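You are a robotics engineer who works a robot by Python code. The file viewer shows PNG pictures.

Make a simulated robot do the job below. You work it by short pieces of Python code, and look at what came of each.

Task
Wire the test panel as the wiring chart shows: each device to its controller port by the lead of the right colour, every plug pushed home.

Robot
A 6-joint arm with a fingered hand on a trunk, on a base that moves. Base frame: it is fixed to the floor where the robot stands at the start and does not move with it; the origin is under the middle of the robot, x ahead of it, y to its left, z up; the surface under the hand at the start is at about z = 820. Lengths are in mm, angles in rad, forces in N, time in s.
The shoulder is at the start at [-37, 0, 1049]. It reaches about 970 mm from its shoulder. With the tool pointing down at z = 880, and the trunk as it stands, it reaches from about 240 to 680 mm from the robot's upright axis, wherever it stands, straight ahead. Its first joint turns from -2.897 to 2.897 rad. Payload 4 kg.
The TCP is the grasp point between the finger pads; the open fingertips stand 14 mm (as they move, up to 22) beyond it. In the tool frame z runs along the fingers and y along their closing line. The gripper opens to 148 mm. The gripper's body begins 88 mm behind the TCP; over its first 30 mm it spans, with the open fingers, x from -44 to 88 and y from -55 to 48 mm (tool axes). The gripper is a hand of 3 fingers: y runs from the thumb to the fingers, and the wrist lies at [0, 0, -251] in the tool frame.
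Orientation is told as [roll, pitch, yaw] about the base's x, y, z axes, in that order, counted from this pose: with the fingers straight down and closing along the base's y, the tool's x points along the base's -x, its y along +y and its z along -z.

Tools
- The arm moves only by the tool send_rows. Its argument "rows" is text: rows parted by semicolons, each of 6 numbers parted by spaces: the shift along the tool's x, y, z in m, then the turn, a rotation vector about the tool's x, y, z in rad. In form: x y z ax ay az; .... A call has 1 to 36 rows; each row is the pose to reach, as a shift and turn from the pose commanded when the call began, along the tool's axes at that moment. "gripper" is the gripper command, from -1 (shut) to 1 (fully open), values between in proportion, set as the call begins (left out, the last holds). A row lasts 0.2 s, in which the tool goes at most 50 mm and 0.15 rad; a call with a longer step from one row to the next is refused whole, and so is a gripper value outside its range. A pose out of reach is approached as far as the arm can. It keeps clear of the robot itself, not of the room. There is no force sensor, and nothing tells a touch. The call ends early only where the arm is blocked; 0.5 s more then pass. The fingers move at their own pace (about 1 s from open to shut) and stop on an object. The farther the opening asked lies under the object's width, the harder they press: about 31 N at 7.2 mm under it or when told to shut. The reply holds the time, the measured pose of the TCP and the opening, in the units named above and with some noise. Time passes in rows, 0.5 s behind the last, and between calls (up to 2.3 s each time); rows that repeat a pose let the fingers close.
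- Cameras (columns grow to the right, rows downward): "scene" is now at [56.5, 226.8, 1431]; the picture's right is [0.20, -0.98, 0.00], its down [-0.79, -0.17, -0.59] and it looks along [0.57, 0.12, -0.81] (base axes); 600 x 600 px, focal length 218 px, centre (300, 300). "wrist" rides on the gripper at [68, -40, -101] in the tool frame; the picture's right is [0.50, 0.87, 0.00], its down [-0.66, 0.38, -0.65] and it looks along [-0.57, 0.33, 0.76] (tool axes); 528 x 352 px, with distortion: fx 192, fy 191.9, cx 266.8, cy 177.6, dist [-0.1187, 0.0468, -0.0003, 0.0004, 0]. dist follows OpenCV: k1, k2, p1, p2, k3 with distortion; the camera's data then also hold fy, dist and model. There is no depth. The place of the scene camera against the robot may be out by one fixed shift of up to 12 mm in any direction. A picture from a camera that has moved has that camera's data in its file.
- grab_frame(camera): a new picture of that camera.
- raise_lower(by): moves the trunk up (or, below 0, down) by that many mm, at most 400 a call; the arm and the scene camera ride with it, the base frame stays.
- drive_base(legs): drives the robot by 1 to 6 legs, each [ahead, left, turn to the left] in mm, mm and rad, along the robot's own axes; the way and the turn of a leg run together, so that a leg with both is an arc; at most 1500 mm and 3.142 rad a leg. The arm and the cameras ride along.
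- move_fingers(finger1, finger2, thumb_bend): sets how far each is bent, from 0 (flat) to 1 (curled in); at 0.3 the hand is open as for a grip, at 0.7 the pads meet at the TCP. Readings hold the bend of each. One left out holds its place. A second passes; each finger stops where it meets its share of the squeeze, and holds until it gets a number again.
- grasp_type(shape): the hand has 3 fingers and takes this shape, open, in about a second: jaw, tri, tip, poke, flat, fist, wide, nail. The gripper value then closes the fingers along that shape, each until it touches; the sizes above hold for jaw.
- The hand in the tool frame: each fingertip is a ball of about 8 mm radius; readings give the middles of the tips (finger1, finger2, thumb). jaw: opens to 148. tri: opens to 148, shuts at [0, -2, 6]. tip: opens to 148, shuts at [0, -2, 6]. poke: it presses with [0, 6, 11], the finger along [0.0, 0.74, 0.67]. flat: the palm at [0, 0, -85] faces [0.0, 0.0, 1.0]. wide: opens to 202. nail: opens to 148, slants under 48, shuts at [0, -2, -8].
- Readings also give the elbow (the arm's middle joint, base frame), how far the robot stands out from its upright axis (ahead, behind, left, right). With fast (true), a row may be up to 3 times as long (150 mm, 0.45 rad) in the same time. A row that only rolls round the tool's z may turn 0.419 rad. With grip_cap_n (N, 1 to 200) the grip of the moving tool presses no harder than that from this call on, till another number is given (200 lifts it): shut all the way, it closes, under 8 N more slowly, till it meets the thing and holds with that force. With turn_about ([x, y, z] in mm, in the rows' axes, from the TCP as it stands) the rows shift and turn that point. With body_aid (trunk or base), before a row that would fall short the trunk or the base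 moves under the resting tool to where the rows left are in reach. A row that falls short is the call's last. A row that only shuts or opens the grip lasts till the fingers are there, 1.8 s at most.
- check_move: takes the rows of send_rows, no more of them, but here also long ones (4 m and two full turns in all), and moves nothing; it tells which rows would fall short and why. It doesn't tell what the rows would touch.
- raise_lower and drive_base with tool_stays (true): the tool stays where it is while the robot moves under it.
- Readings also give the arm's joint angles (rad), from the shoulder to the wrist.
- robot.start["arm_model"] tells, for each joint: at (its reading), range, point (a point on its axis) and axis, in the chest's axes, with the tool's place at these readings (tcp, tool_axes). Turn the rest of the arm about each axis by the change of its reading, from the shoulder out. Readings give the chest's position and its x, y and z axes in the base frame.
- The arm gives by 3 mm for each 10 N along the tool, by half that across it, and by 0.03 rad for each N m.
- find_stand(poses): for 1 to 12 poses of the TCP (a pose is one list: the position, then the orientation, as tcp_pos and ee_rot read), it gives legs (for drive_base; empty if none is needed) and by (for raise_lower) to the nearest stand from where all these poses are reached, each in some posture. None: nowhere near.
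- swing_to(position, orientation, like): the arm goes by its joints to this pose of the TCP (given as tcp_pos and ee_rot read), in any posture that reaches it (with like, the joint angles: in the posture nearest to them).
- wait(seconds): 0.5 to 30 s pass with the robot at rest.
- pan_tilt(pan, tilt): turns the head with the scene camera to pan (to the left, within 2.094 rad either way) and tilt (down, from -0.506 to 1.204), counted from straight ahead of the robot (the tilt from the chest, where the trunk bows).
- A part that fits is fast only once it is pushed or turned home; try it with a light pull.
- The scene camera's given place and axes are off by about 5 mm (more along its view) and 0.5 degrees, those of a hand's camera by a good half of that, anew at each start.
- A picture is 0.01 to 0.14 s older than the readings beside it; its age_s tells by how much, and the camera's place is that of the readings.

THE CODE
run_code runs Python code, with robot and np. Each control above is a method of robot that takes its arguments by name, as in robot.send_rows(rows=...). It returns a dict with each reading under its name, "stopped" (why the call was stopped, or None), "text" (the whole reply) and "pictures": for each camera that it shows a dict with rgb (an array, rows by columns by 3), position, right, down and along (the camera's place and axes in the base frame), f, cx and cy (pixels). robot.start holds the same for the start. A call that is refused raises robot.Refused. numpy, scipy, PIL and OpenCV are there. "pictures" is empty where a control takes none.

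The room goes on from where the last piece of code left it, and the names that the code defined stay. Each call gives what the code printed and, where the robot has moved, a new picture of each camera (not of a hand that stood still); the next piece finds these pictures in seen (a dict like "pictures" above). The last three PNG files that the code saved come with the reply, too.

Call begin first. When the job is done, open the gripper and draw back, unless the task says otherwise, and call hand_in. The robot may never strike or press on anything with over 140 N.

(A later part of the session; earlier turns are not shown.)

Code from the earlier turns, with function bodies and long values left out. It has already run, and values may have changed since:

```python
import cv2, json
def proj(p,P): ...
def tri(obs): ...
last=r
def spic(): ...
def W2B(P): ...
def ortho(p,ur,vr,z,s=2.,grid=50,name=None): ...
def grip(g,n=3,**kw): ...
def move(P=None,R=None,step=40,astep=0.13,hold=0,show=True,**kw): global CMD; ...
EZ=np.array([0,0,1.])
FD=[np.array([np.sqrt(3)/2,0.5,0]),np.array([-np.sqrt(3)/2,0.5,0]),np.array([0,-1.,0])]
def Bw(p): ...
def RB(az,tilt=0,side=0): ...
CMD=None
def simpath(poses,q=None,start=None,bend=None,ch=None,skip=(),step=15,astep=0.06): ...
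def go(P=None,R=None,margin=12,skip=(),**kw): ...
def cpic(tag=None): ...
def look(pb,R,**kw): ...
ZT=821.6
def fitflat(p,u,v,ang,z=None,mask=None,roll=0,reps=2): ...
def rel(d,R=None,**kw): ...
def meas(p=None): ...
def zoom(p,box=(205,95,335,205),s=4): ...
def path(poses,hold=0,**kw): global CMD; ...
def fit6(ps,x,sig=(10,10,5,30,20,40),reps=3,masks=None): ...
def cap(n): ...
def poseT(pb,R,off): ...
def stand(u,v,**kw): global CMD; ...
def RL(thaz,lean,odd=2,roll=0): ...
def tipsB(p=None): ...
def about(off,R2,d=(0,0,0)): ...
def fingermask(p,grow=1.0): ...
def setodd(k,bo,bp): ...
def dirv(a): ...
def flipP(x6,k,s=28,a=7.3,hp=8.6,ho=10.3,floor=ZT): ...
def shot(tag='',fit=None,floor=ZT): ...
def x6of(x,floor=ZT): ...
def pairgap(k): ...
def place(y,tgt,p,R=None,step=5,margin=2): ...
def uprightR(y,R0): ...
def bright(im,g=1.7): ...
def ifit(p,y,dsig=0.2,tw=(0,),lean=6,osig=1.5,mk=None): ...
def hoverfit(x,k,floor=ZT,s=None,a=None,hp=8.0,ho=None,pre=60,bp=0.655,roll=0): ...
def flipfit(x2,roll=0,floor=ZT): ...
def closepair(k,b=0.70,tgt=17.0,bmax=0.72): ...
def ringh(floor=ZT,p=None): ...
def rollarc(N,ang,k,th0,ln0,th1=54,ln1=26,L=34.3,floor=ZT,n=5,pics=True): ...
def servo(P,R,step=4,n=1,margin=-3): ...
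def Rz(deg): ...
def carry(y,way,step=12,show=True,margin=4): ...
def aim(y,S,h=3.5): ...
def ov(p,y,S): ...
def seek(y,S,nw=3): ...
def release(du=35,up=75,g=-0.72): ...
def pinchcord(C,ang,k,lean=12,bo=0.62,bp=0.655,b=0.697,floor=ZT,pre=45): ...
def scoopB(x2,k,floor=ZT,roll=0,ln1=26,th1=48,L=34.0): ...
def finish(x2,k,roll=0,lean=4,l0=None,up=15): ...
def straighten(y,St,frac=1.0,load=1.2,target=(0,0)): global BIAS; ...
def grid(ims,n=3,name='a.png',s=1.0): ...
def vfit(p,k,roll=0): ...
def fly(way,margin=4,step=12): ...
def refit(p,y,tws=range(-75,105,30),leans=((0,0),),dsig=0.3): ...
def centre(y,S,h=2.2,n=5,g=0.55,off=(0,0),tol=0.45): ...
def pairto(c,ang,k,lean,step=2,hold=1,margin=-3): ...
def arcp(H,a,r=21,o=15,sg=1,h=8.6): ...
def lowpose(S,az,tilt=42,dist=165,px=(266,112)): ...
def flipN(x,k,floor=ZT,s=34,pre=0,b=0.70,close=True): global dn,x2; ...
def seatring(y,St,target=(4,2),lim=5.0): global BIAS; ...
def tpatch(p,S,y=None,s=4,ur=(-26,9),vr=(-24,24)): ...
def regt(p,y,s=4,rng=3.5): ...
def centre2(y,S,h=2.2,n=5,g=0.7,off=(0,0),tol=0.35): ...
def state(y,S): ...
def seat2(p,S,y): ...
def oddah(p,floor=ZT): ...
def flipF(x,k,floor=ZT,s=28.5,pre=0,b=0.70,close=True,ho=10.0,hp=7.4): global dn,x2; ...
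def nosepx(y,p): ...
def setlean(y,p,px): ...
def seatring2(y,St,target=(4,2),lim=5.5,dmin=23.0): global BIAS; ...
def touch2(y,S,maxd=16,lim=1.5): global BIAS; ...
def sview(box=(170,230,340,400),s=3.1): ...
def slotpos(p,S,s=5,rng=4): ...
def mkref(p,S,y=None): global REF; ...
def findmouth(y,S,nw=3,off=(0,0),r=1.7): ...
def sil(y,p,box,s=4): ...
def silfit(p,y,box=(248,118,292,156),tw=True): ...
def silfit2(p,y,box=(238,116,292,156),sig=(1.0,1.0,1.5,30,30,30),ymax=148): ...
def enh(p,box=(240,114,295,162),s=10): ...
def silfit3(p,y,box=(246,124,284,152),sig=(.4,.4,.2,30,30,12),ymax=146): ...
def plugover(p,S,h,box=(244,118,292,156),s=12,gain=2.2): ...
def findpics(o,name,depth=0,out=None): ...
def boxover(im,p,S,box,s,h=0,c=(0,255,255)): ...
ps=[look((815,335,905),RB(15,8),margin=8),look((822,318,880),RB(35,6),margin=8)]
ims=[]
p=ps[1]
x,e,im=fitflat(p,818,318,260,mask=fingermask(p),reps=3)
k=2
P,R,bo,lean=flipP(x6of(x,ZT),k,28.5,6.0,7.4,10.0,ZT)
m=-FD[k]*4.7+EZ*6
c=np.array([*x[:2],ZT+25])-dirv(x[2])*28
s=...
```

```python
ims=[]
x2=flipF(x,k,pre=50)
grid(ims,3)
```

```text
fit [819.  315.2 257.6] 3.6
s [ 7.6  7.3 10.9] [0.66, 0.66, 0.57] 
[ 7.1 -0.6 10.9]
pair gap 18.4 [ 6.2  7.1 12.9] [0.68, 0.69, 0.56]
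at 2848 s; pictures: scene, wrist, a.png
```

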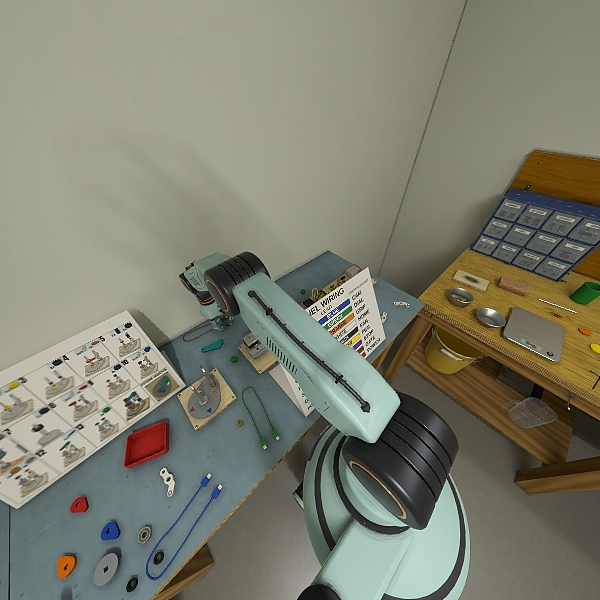

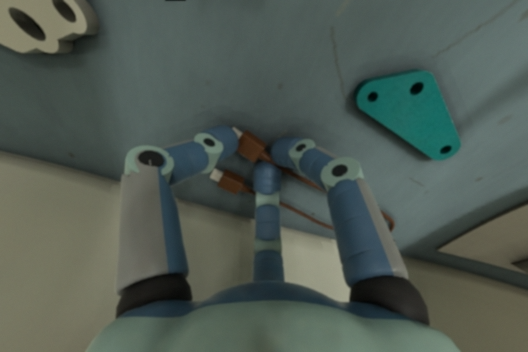

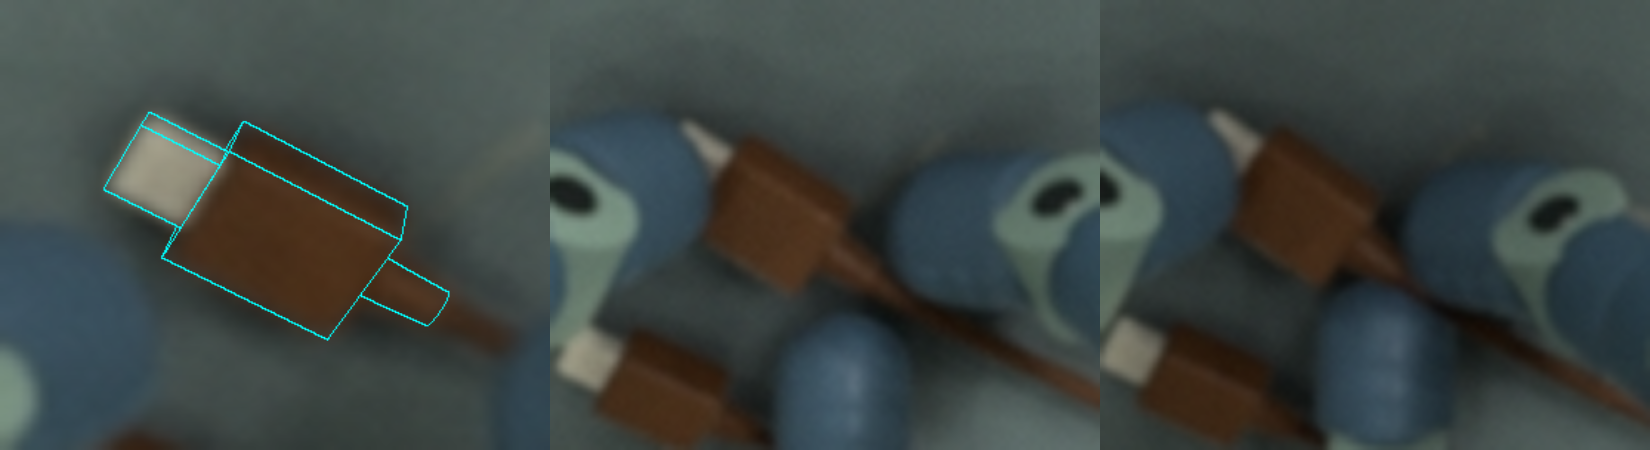

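```python
ims=[]; p=cpic()
for pt in (0,14):
    r=fit6([p],[*x2[:2],ZT+4.4,x2[2],pt,0],sig=(3,3,.3,5,15,4),reps=3); print(np.round(r[0],1),r[1]); ims.append(cv2.resize(r[2][0][:,:r[2][0].shape[1]//2],(500,450)))
ims.append(bright(zoom(p,(225,115,315,190),7),1.8)); print(tipsB(p)-[0,0,ZT])
grid(ims,3)
```

```text
[817.1 314.2 825.9 252.1   2.6   5.1] 5.989340926972313
[816.9 314.7 826.2 258.1  15.   11.4] 5.7512708685208285
[[815.8 345.8   6.2]
 [833.  339.2   7.1]
 [815.8 306.7  12.9]]
at 2848 s; pictures: a.png
```

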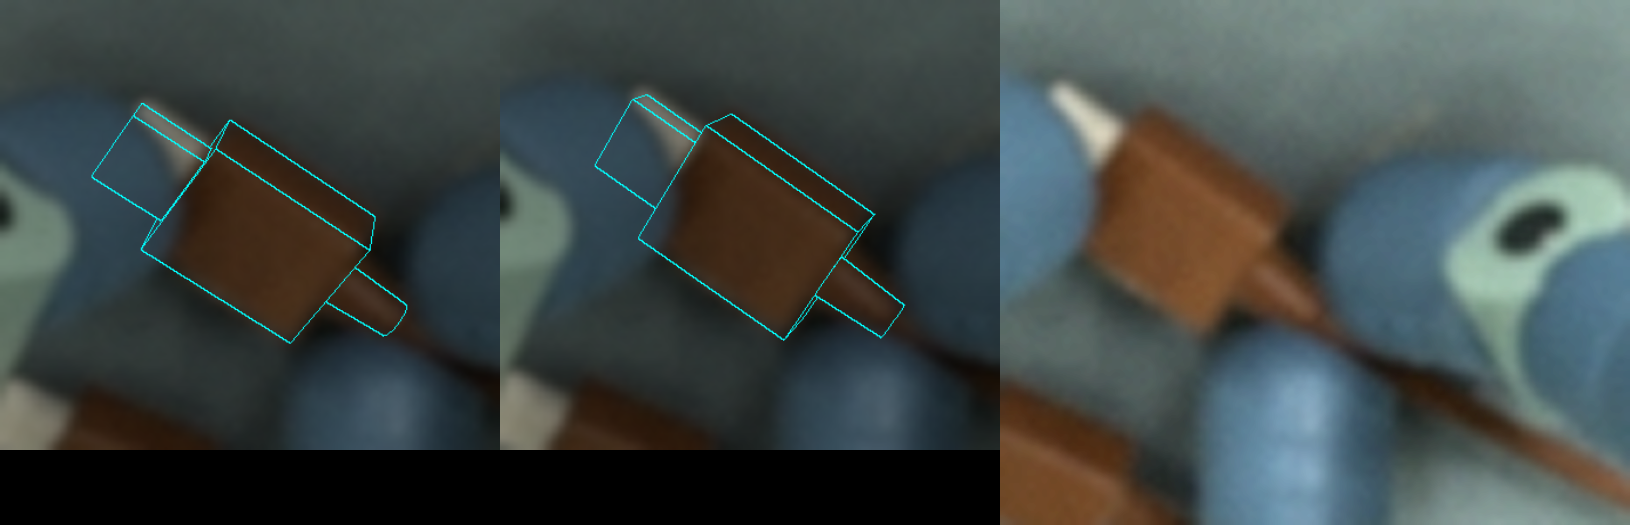

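```python
ims=[]
setodd(k,None,0.66); p=shot('open',fit=[*x2[:2],0,x2[2]]); print(oddah(p))
move(*about(m,RL(x2[2],0.5,k),(0,0,0.8)),astep=0.03,step=1.5,hold=2,show=False); p=shot('tilt',fit=[*x2[:2],0,x2[2]]); print(oddah(p))
grid(ims,3)
```

```text
open [ 7.7  8.4 12.5] [0.69, 0.67, 0.57] [819.4 315.8 825.9 250.5   1.5   3.5]
[ 8.4 -0.6 12.5]
tilt [ 9.3  9.6 11.1] [0.68, 0.66, 0.59] [821.2 319.4 825.9 253.5   0.6   2.9]
[ 8.  -0.3 11.1]
at 2852 s; pictures: scene, wrist, a.png
```

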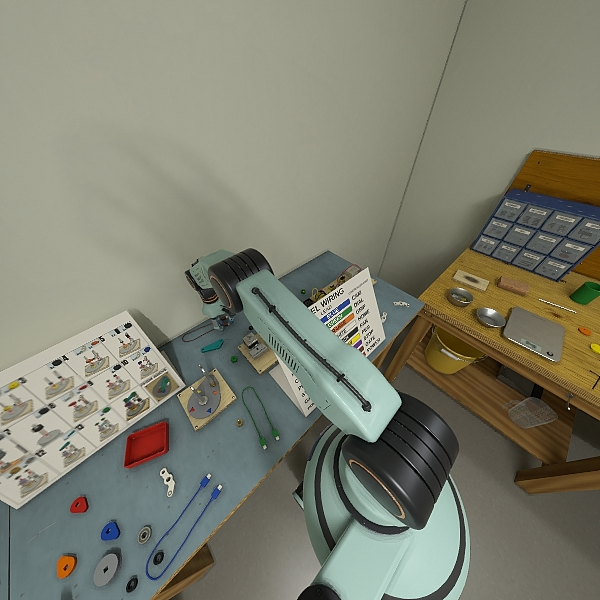

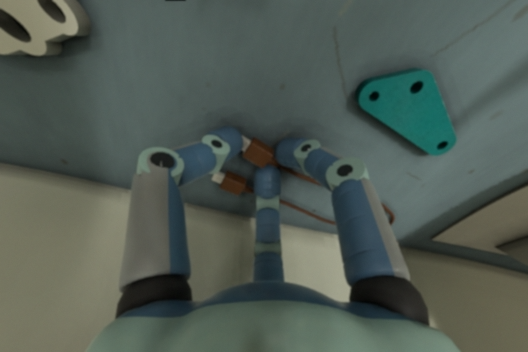

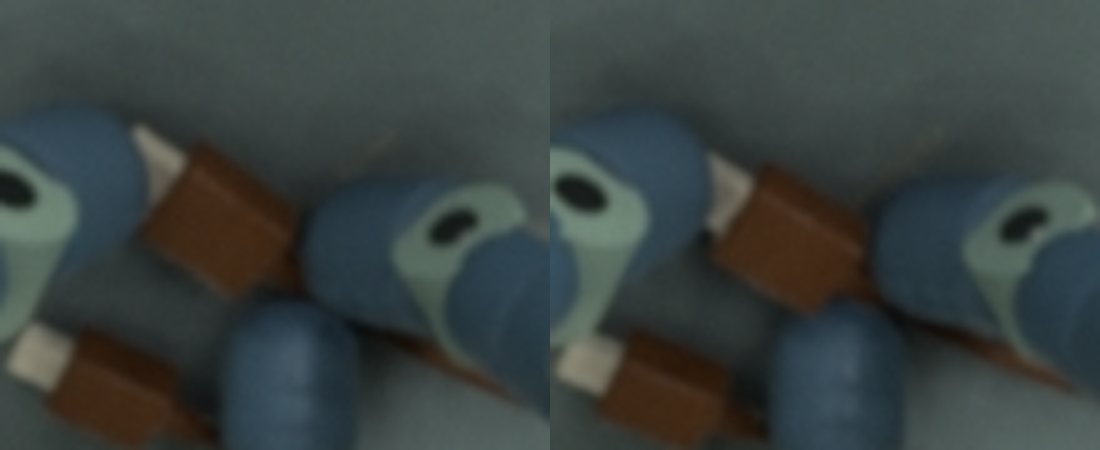

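```python
ims=[]
grip(-0.65,3,grip_cap_n=200); rel([0,0,25],step=6,show=False)
x=np.array([821,319.4,254.])
x2,P=hoverfit(x,k,ZT,roll=0,a=6.0,ho=10.0,hp=8.0,s=28.5,pre=0,bp=0.66)
dn=Bw(dirv(x2[2])); R=CMD[1]; cap(10)
p=shot('h',fit=[*x2[:2],0,x2[2]]); print(oddah(p))
grid(ims,3)
```

```text
fit [821.5 319.6 256.9] 3.7
h [14.3 13.6 15.8] [0.66, 0.66, 0.58] [820.8 320.9 826.1 256.6  -3.    3.1]
[ 5.4 -1.  15.8]
at 2858 s; pictures: scene, wrist, a.png
```

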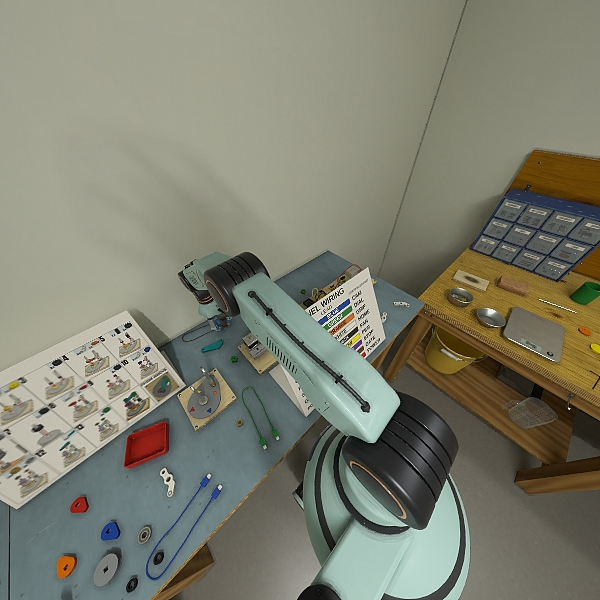

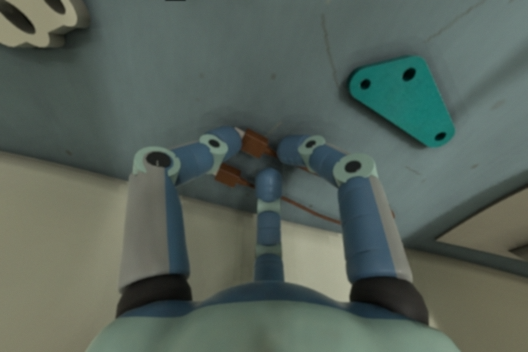

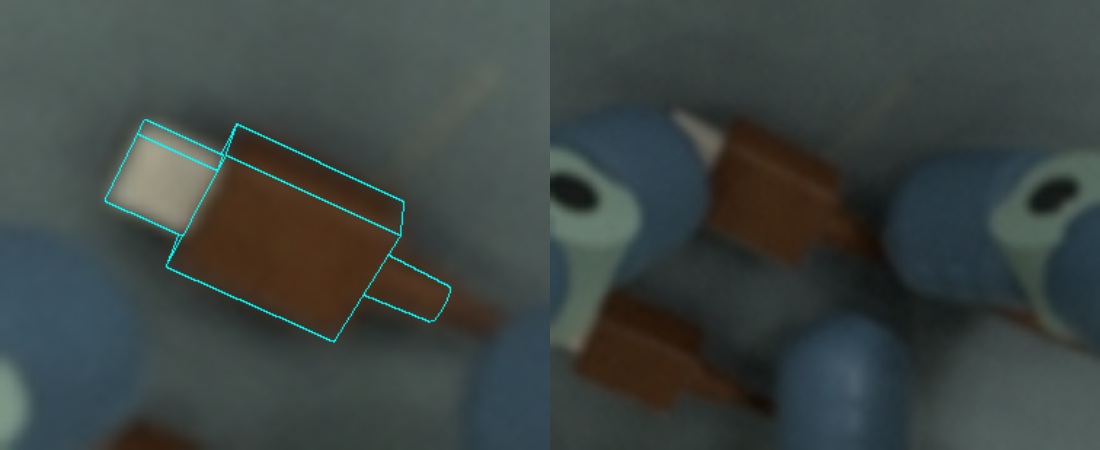

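```python
ims=[]
p=cpic(); T=tipsB(p); e=np.array([*x2[:2],ZT])+dirv(x2[2])*5.5+[0,0,13.6]-T[k]; e[:2]*=0.6; P0=CMD[0]+Bw(e)
for f,g in [(0,0),(0.4,1.3),(1.0,2.5),(1.6,3.6),(1.9,4.5)]:
    path([(P0+dn*f-np.array([0,0,g]),R)],hold=1); p=shot('g%.1f'%g,fit=[*x2[:2],0,x2[2]]); print(oddah(p))
grid(ims,3)
```

```text
g0.0 [12.5 11.9 14. ] [0.66, 0.66, 0.58] [820.6 319.6 825.9 257.2  -1.7   3.5]
[ 5.9  0.8 14. ]
g1.3 [10.9 10.3 13. ] [0.66, 0.66, 0.57] [821.6 320.4 825.9 259.8   5.5   4.8]
[ 6.5  0.8 13. ]
g2.5 [10.8 10.2 12.8] [0.66, 0.66, 0.59] [821.6 320.7 826.  260.1   9.7   4.1]
[ 6.5  0.6 12.8]
g3.6 [ 8.2  7.6 10.3] [0.66, 0.66, 0.57] [821.5 320.2 826.  253.   -1.3   3.3]
[ 6.7 -0.1 10.3]
g4.5 [ 7.8  7.4 10.7] [0.66, 0.66, 0.56] [821.9 321.3 826.5 264.2  19.9   4.1]
[ 8.5  0.2 10.7]
at 2862 s; pictures: scene, wrist, a.png
```

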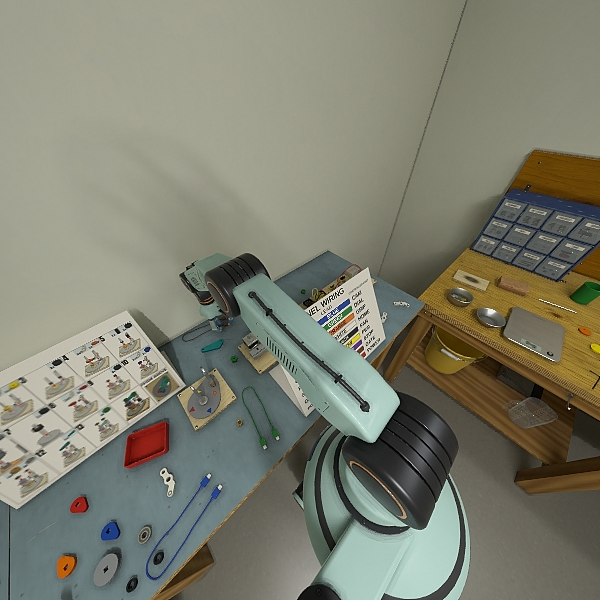

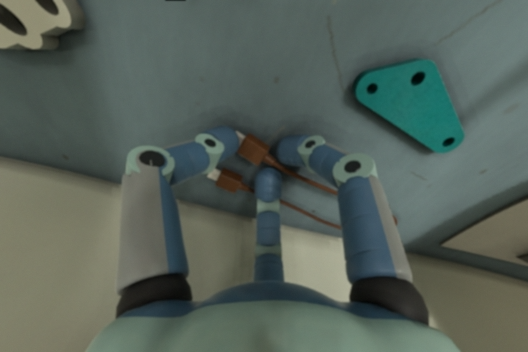

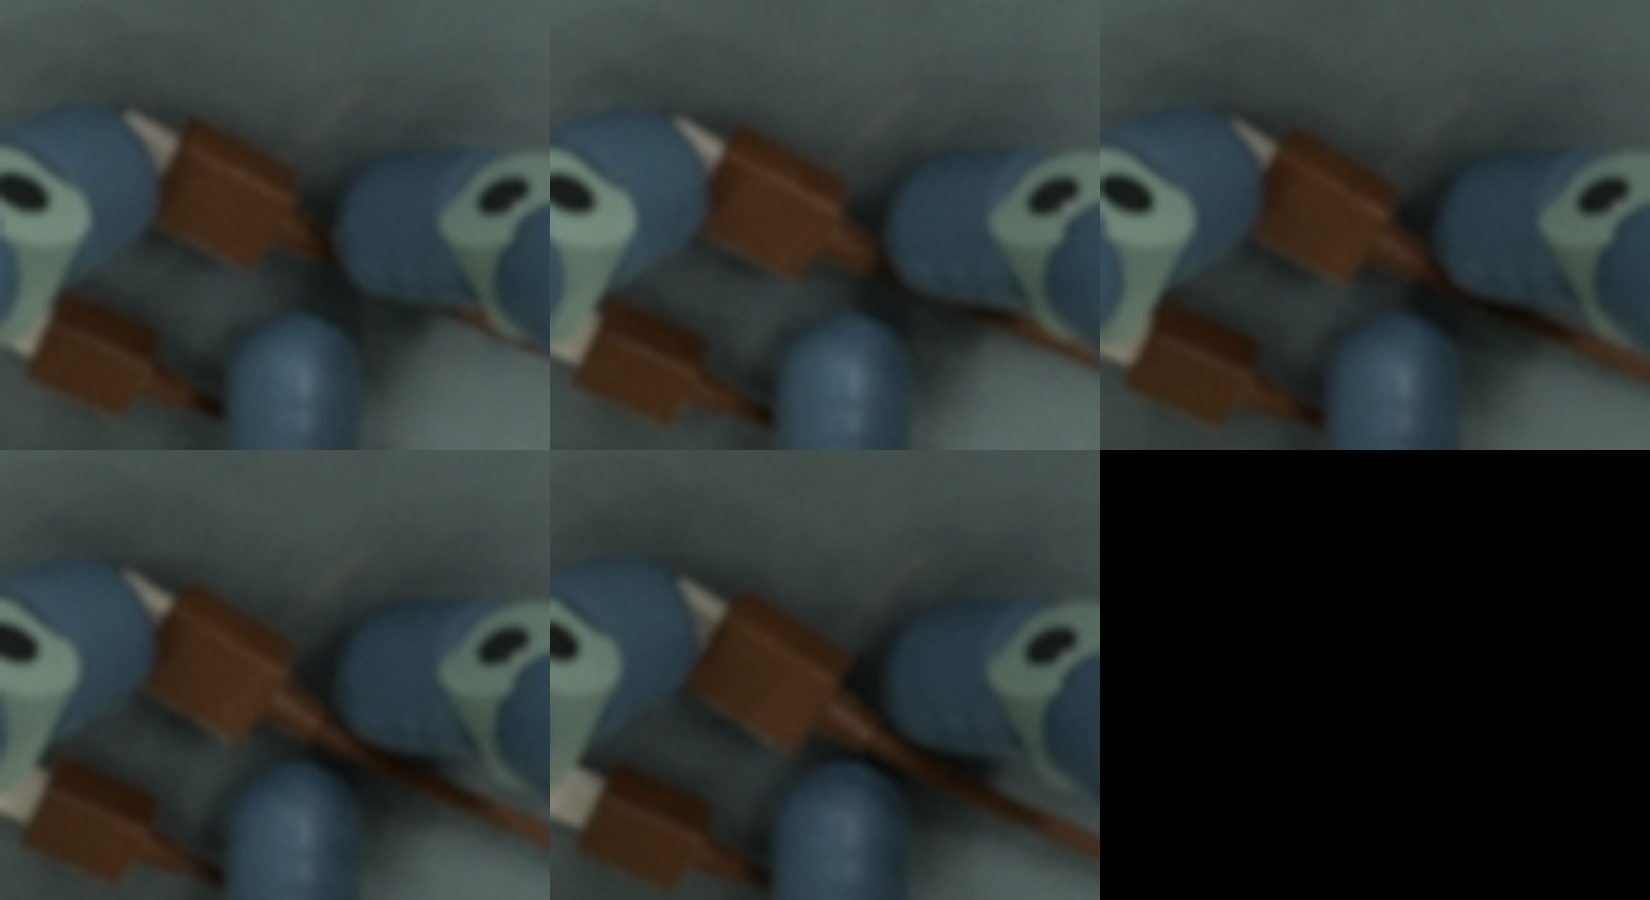

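```python
ims=[]
tp=np.array(last['fingertips'][k]); print(tp)
ln=np.degrees(np.arctan2(2,34.5))
move(*about(tp,RL(x2[2],ln-2.0,k),(0,0,0)),astep=0.03,step=1.5,hold=1,show=False); p=shot('tilt',fit=[*x2[:2],0,x2[2]]); print(oddah(p))
setodd(k,None,0.68); p=shot('68 gap %s'%pairgap(k),fit=[*x2[:2],0,x2[2]])
setodd(k,None,0.70); p=shot('70 gap %s'%pairgap(k),fit=[*x2[:2],0,x2[2]])
grid(ims,3)
```

```text
[  0.  -31.    5.3]
tilt [8.  8.4 9.4] [0.66, 0.66, 0.57] [822.1 323.1 826.5 259.3  20.1   3.2]
[ 8.1 -0.1  9.4]
68 gap 21.5 [7.3 8.2 9.3] [0.68, 0.68, 0.58] [822.7 325.  826.  255.8  28.5   2.6]
70 gap 16.9 [ 8.4  8.2 10.3] [0.69, 0.68, 0.58] [822.6 322.6 826.2 251.9  28.5   2.5]
at 2866 s; pictures: scene, wrist, a.png
```

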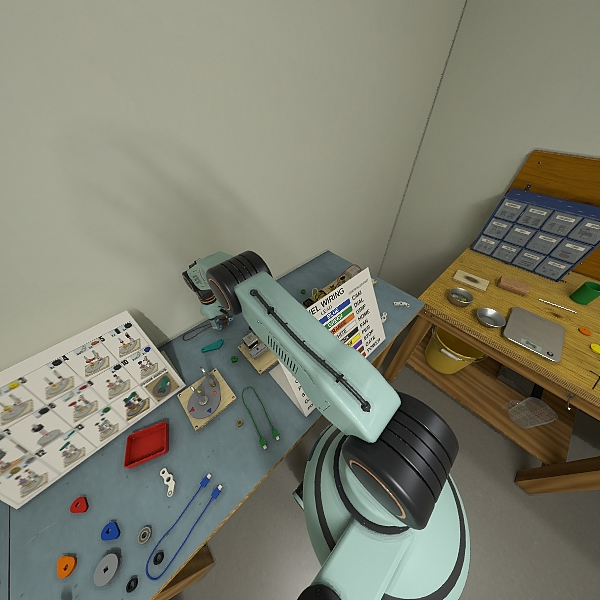

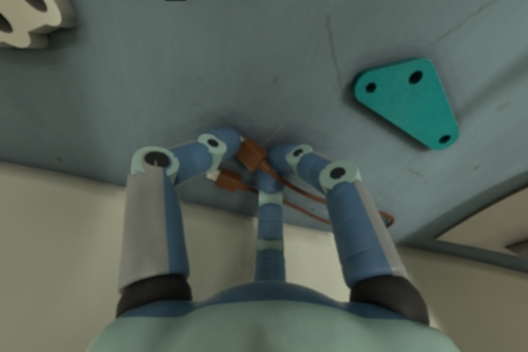

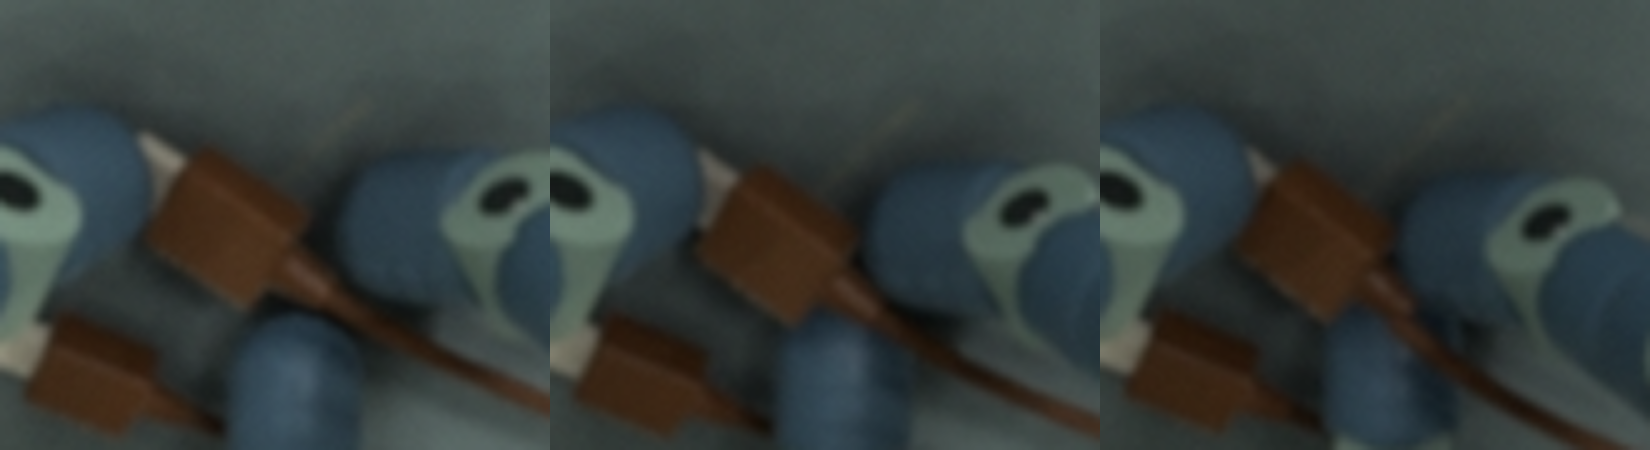

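```python
ims=[]
def scoopB(x2,k,roll=0,l1=10,l2=26,b1=0.63,b2=0.665,bp=0.703,margin=-4):
    m=-FD[k]*4.7+EZ*6
    go(*about(m,RL(x2[2],l1,k,roll*0.4),(0,0,2)),astep=0.04,step=2,hold=1,show=False,margin=margin,skip=('table',)); bp=closepair(k,bp,tgt=17.2); shot('10 gap %s'%pairgap(k))
    go(*about(m,RL(x2[2],l2,k,roll),(0,0,4)),astep=0.05,step=2,show=False,margin=5,skip=('table',)); shot('26')
    dn=Bw(dirv(x2[2])); rel(dn*2+[0,0,6],step=2,show=False); setodd(k,b1,None); shot('a gap %s'%pairgap(k))
    rel(dn*3+[0,0,6],step=2,show=False); setodd(k,b2,None); shot('a2 gap %s'%pairgap(k))
s=simpath([about(m,RL(x2[2],26,k,4),(0,0,6))],skip=('table',)); print(s['clear'])
scoopB(x2,k,roll=4)
grid(ims,2)
```

```text
(13.3, 'wall', 'wrist')
pair 0.703 15.3
10 gap 15.3 [10.5 10.7 15.9] [0.7, 0.69, 0.58] 
26 [14.8 15.2 29.7] [0.7, 0.7, 0.58] 
a gap 14.5 [20.4 21.8 31.5] [0.7, 0.7, 0.63] 
a2 gap 14.6 [28.  28.4 36.8] [0.7, 0.7, 0.65]
at 2876 s; pictures: scene, wrist, a.png
```

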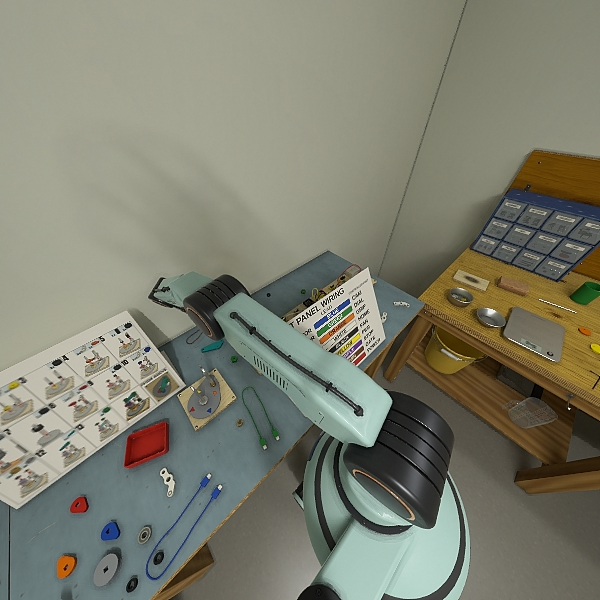

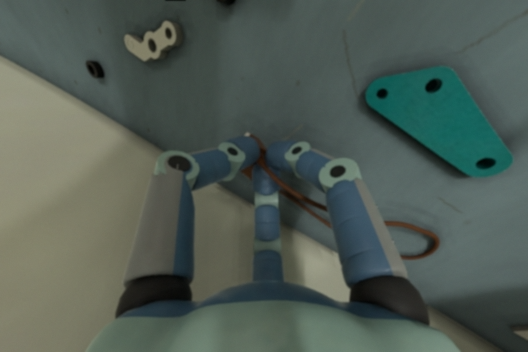

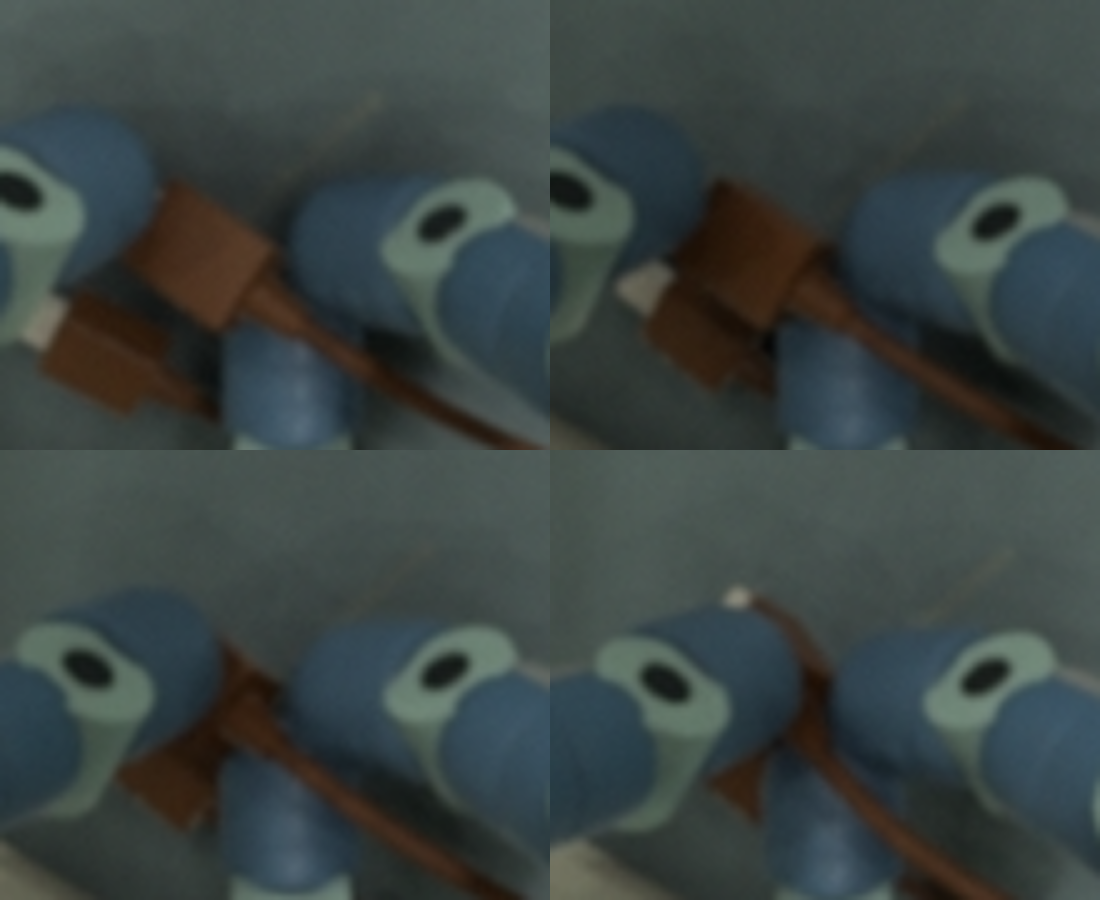

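```python
ims=[]
rel([0,0,3],step=2,show=False); setodd(k,0.68,None); shot('68')
y,p=finish(x2,k,roll=0,lean=0,up=12)
grid(ims,4,s=0.85)
```

```text
68 [28.9 28.8 36.8] [0.7, 0.69, 0.68] 
c [29.4 29.4 35.1] [0.69, 0.68, 0.69] 
held [55.7 56.1 55.8] [0.7, 0.7, 0.69] 
(np.float64(3.5), [-1.7, -0.9, 27.6, -5.1, -10.1, 1.5])
(np.float64(3.6), [-1.5, -0.9, 28.2, -5.7, -9.7, -0.4])
(np.float64(3.7), [-1.0, -1.5, 27.5, -6.1, -8.9, -0.0])
(np.float64(3.8), [-1.9, -1.3, 27.3, -4.4, -9.9, 2.3])
(array([829. , 328.8, 842. ]), 'lean u,v', array([  2.5, -11. ]), 'yaw', np.float64(-14.0))
at 2884 s; pictures: scene, wrist, a.png
```

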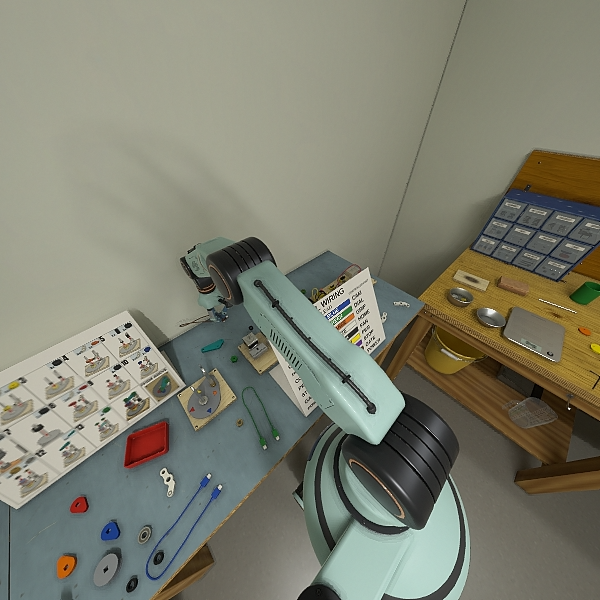

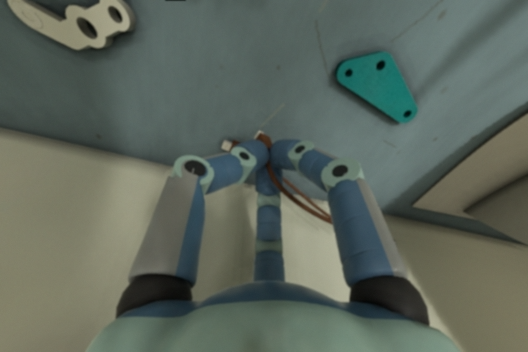

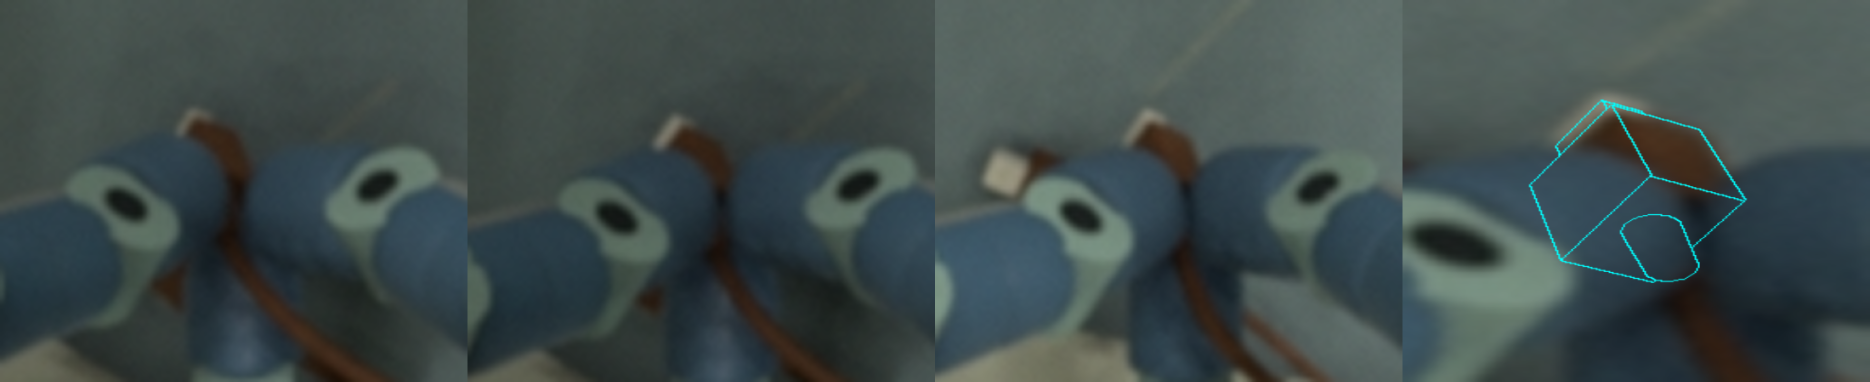

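```python
ims=[]
St=np.array([812,330,ZT])
p=place(y,St+[0,0,8],p,uprightR(y,CMD[1])); y,im=ifit(p,y,dsig=1.0); ov(p,y,St)
y=touch2(y,St); p=cpic(); y,im=ifit(p,y); ov(p,y,St)
y,p=seatring(y,St,target=(4,3),lim=5.5); ov(p,y,St)
grid(ims,4,s=0.9)
```

```text
fit [-1.7 -0.9 27.5 -4.6 -9.1  1.1] 2.7 [812.1 330.4 829.6] lean u,v [-0.2  1.1] yaw -14.0
touch [(np.float64(6.2), np.float64(0.4)), (np.float64(4.6), np.float64(0.3)), (np.float64(2.3), np.float64(-0.6)), (np.float64(1.6), np.float64(0.0)), (np.float64(-0.1), np.float64(-0.3)), (np.float64(-1.0), np.float64(0.3)), (np.float64(-2.1), np.float64(0.6)), (np.float64(-4.5), np.float64(-0.4)), (np.float64(-4.3), np.float64(1.1)), (np.float64(-4.6), np.float64(2.3))] d 23.6
fit [ -1.6  -1.1  23.6  -1.  -13.    1. ] 2.9 [810.  329.1 826.5] lean u,v [-4.6 -1.9] yaw -13.7
fit [ -1.6  -1.2  23.6  -1.1 -12.6   1.2] 2.9 [811.6 330.8 827.2] lean u,v [0.2 0.4] yaw -13.8
fit [-1.4 -1.5 23.6  2.4 -0.1  5.5] 2.6 [810.9 328.1 821.4] lean u,v [ 0.9 -3.4] yaw -18.0
[(np.float64(-0.1), np.float64(2.7)), (np.float64(0.2), np.float64(4.3)), (np.float64(-0.5), np.float64(4.9))]
fit [-1.6 -1.7 24.3 -1.5 -7.9  1.9] 3.0 [813.6 322.1 827.8] lean u,v [  3.  -11.9] yaw -14.0
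at 2902 s; pictures: scene, wrist, a.png
```

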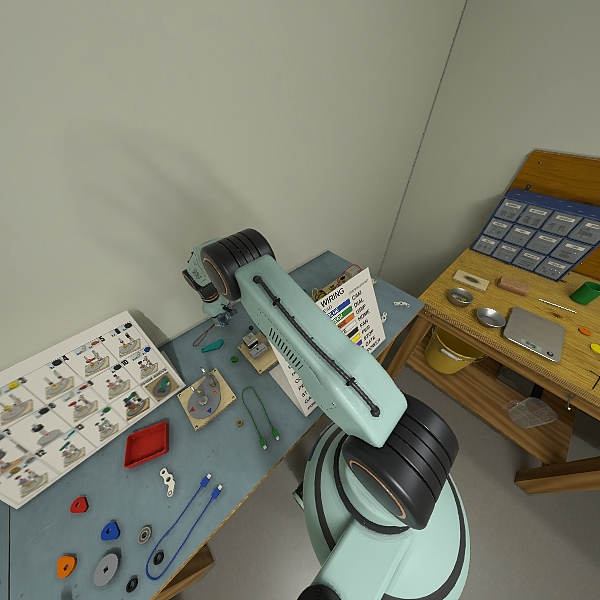

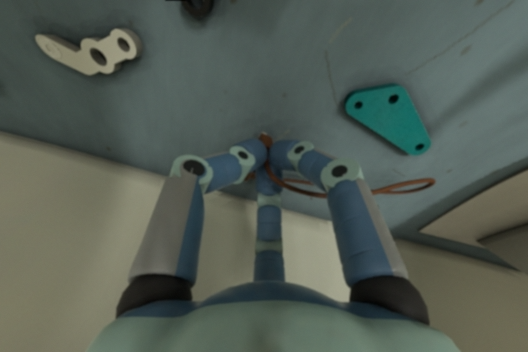

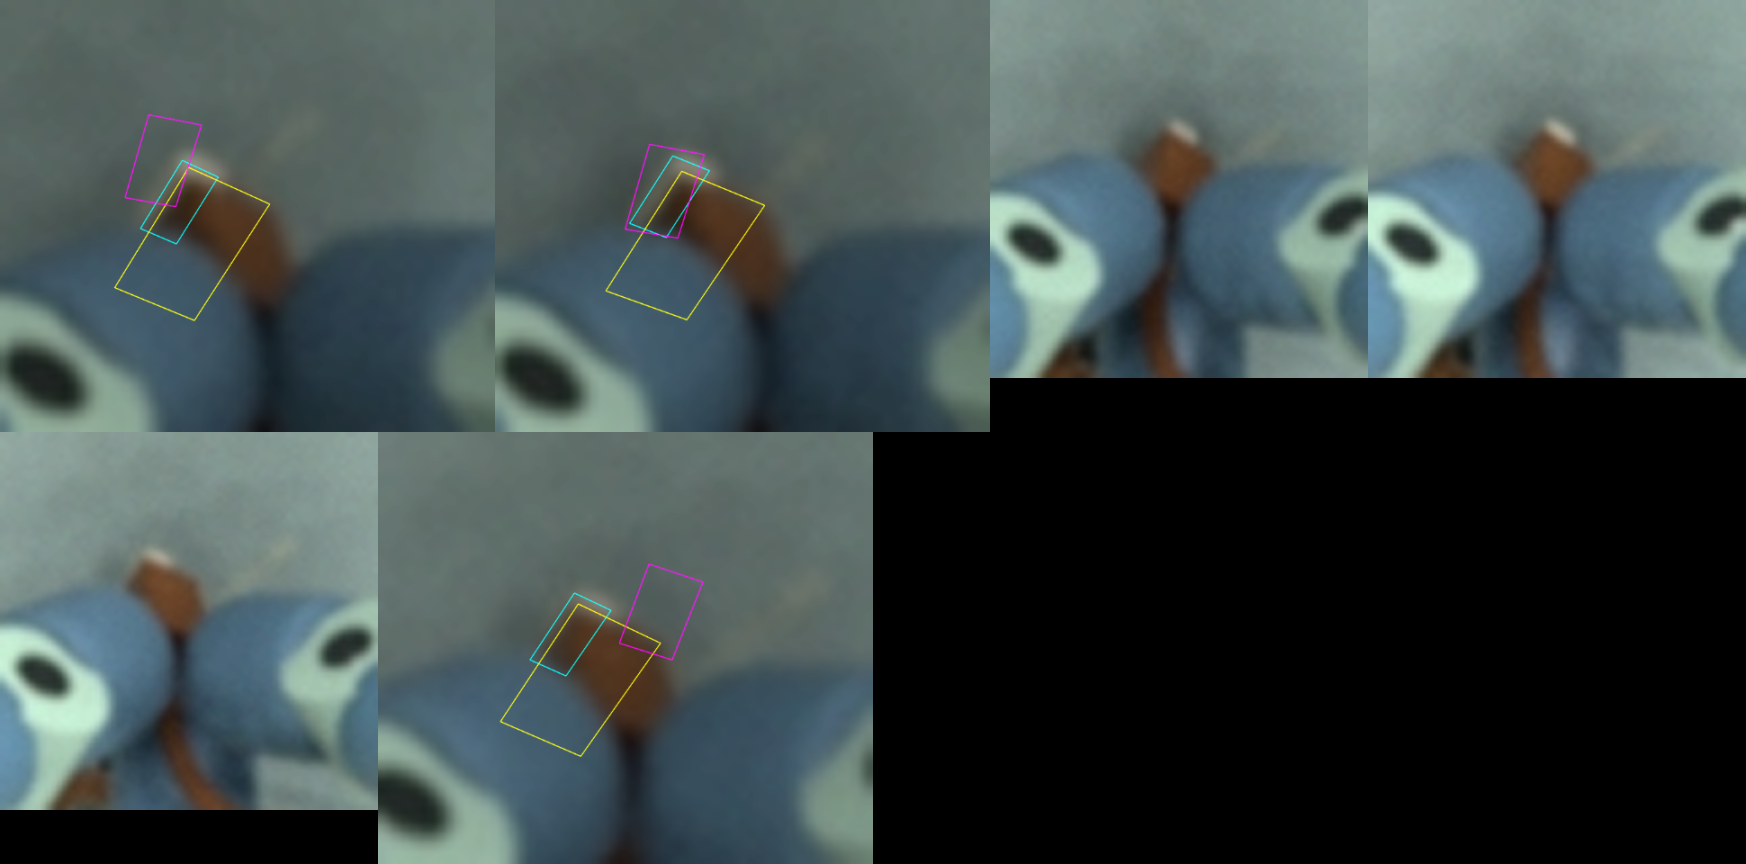

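```python
ims=[]
def sz(c,r=60,s=4,sp=None):
    sp=sp or spic(); q=proj(sp,Bw(np.array(c,float))).astype(int); x0=int(np.clip(q[0]-r,0,600-2*r)); y0=int(np.clip(q[1]-r,0,600-2*r)); ims.append(zoom(sp,(x0,y0,x0+2*r,y0+2*r),s))
def flyt(way,margin=8,step=12,look=None):
    for c,az,t in way:
        R=RB(az,t); go(poseT(np.array(c,float),R,[0,0,6]),R,step=step,astep=0.08,hold=1,show=False,margin=margin); p=cpic(); ims.append(p['rgb'].copy())
        if look is not None: sz(look)
    return p
p=flyt([((825,345,920),17,5),((830,365,1000),17,10)],look=(830,380,850))
grid(ims,2)
```

```text
at 2906 s; pictures: scene, wrist, a.png
```

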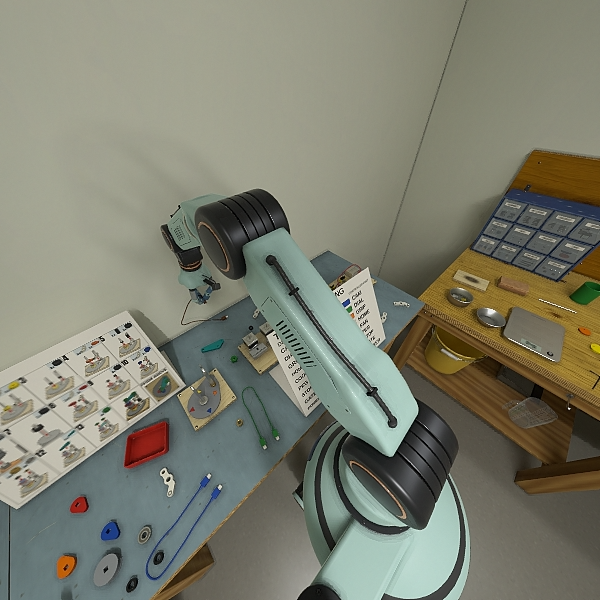

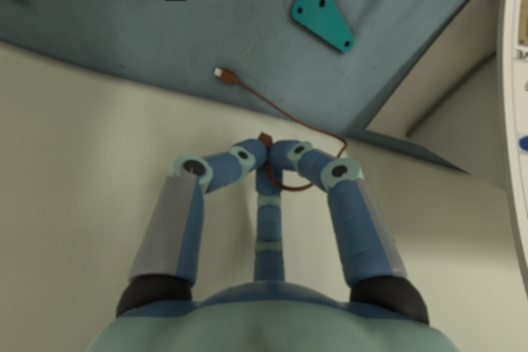

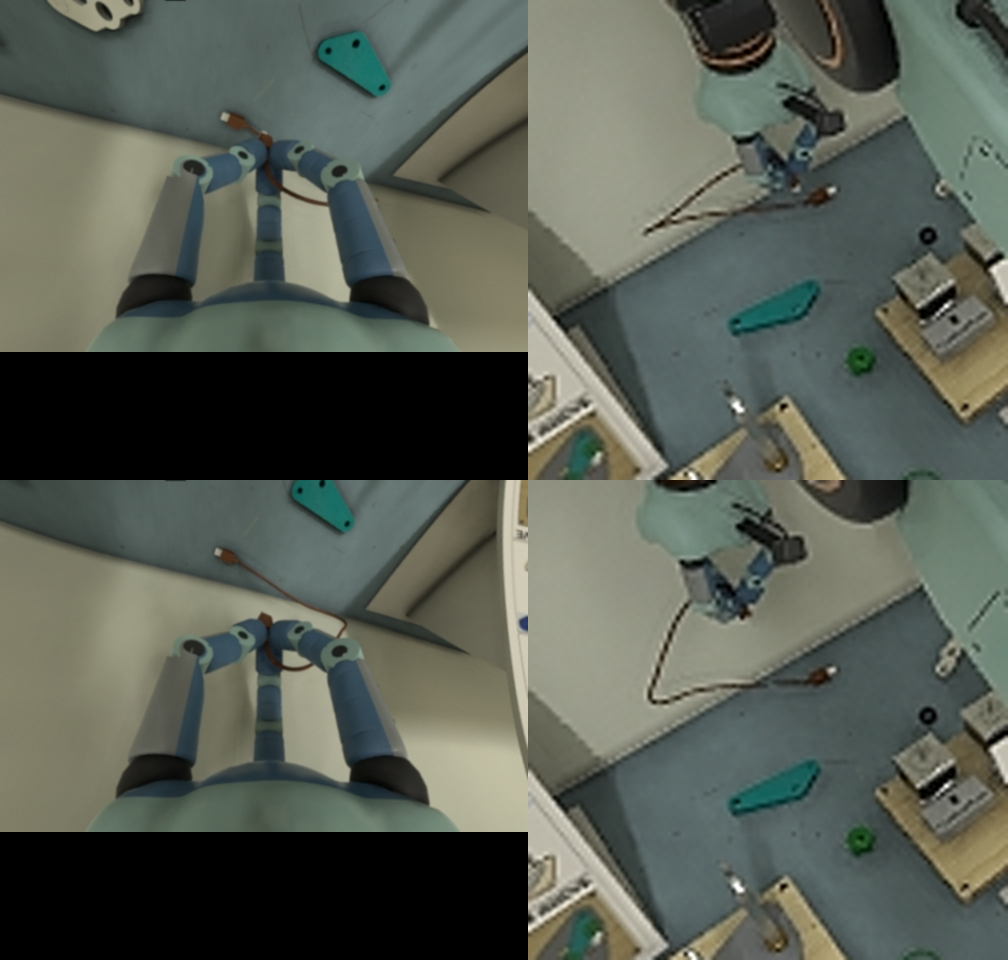

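```python
ims=[]
p=flyt([((825,345,1080),17,12),((815,325,1150),17,15),((800,315,1215),17,15)],look=(830,350,950))
grid(ims,2)
```

```text
at 2913 s; pictures: scene, wrist, a.png
```

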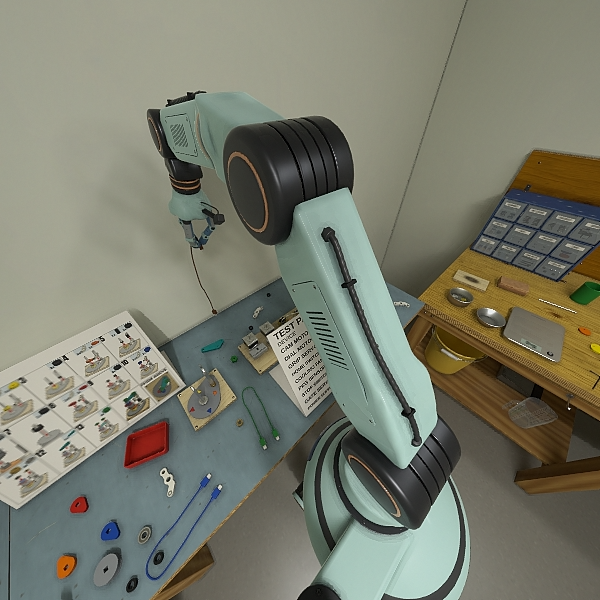

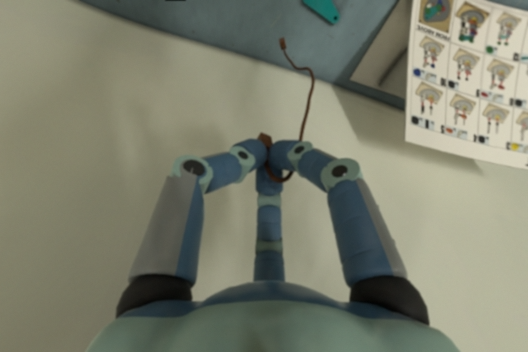

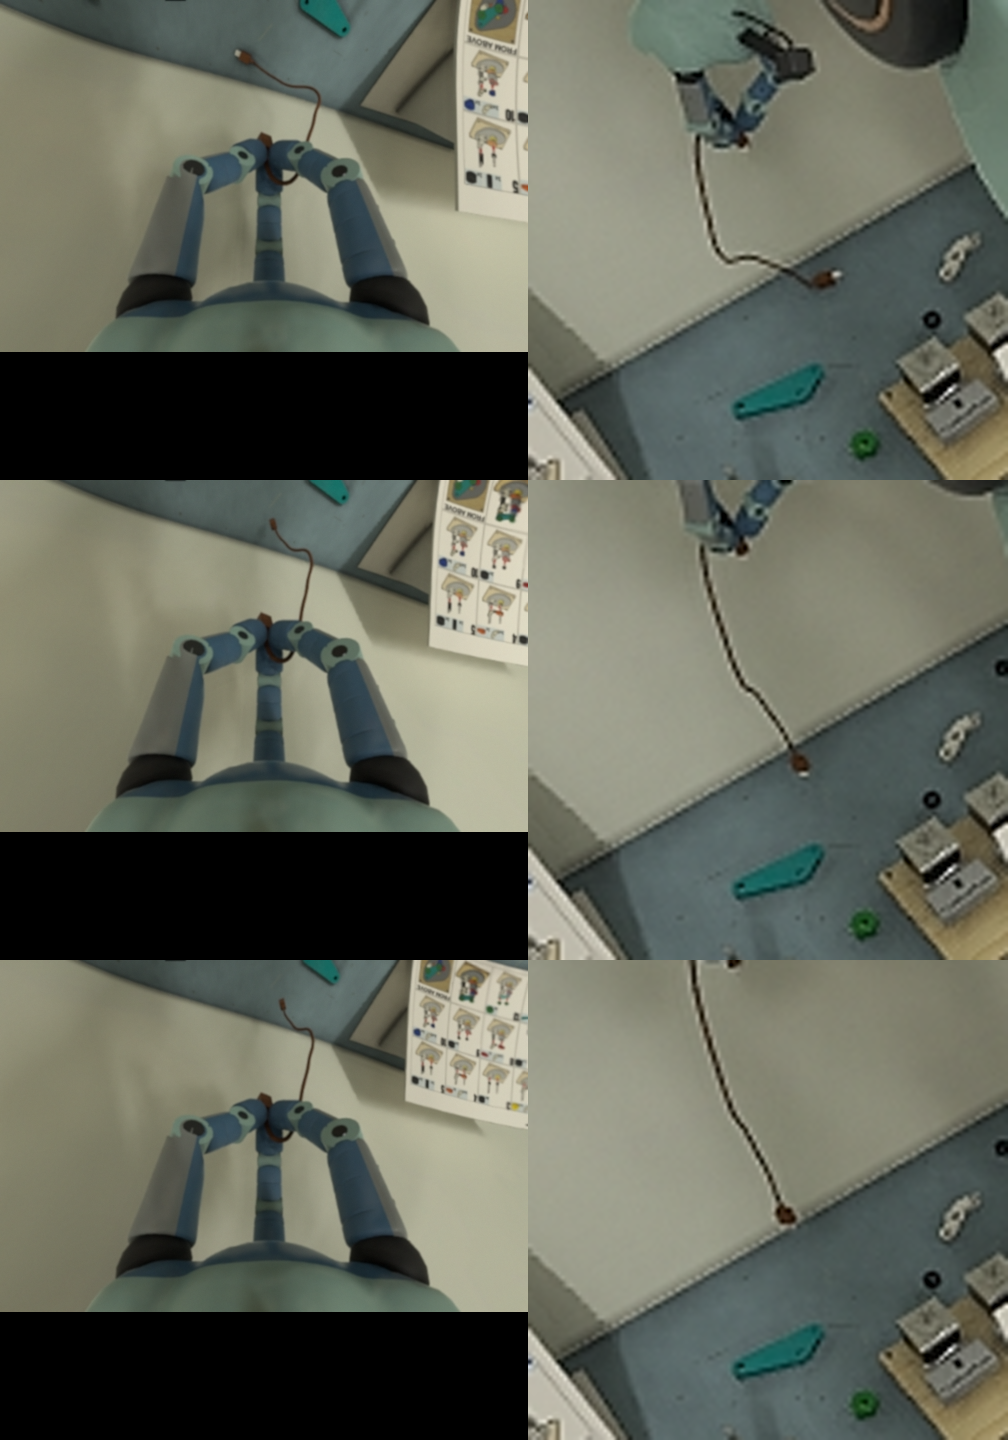

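```python
sp2=spic(); p=cpic()
print(W2B(tri([p,sp2],[(282,43),(214,311)])) if False else '')
```

```text
at 2913 s; pictures: none, as the robot has not moved
```

```python
X,r=tri([(p,282,43),(sp2,214,311)]); print(W2B(X),r)
assert W2B(X)[2]>890
ims=[]
stand(163,-100)
p=cpic(); ims.append(p['rgb'].copy()); print(W2B(meas()[0])); sz((800,-100,950)); grid(ims,2)
```

```text
[814.1 345.1 948. ] [[0.2, 0.3], [0.2, -0.0]]
stand [160.8 -91.6   0.2] None []
[ 798.9 -105.4 1221.2]
at 2917 s; pictures: scene, wrist, a.png
```

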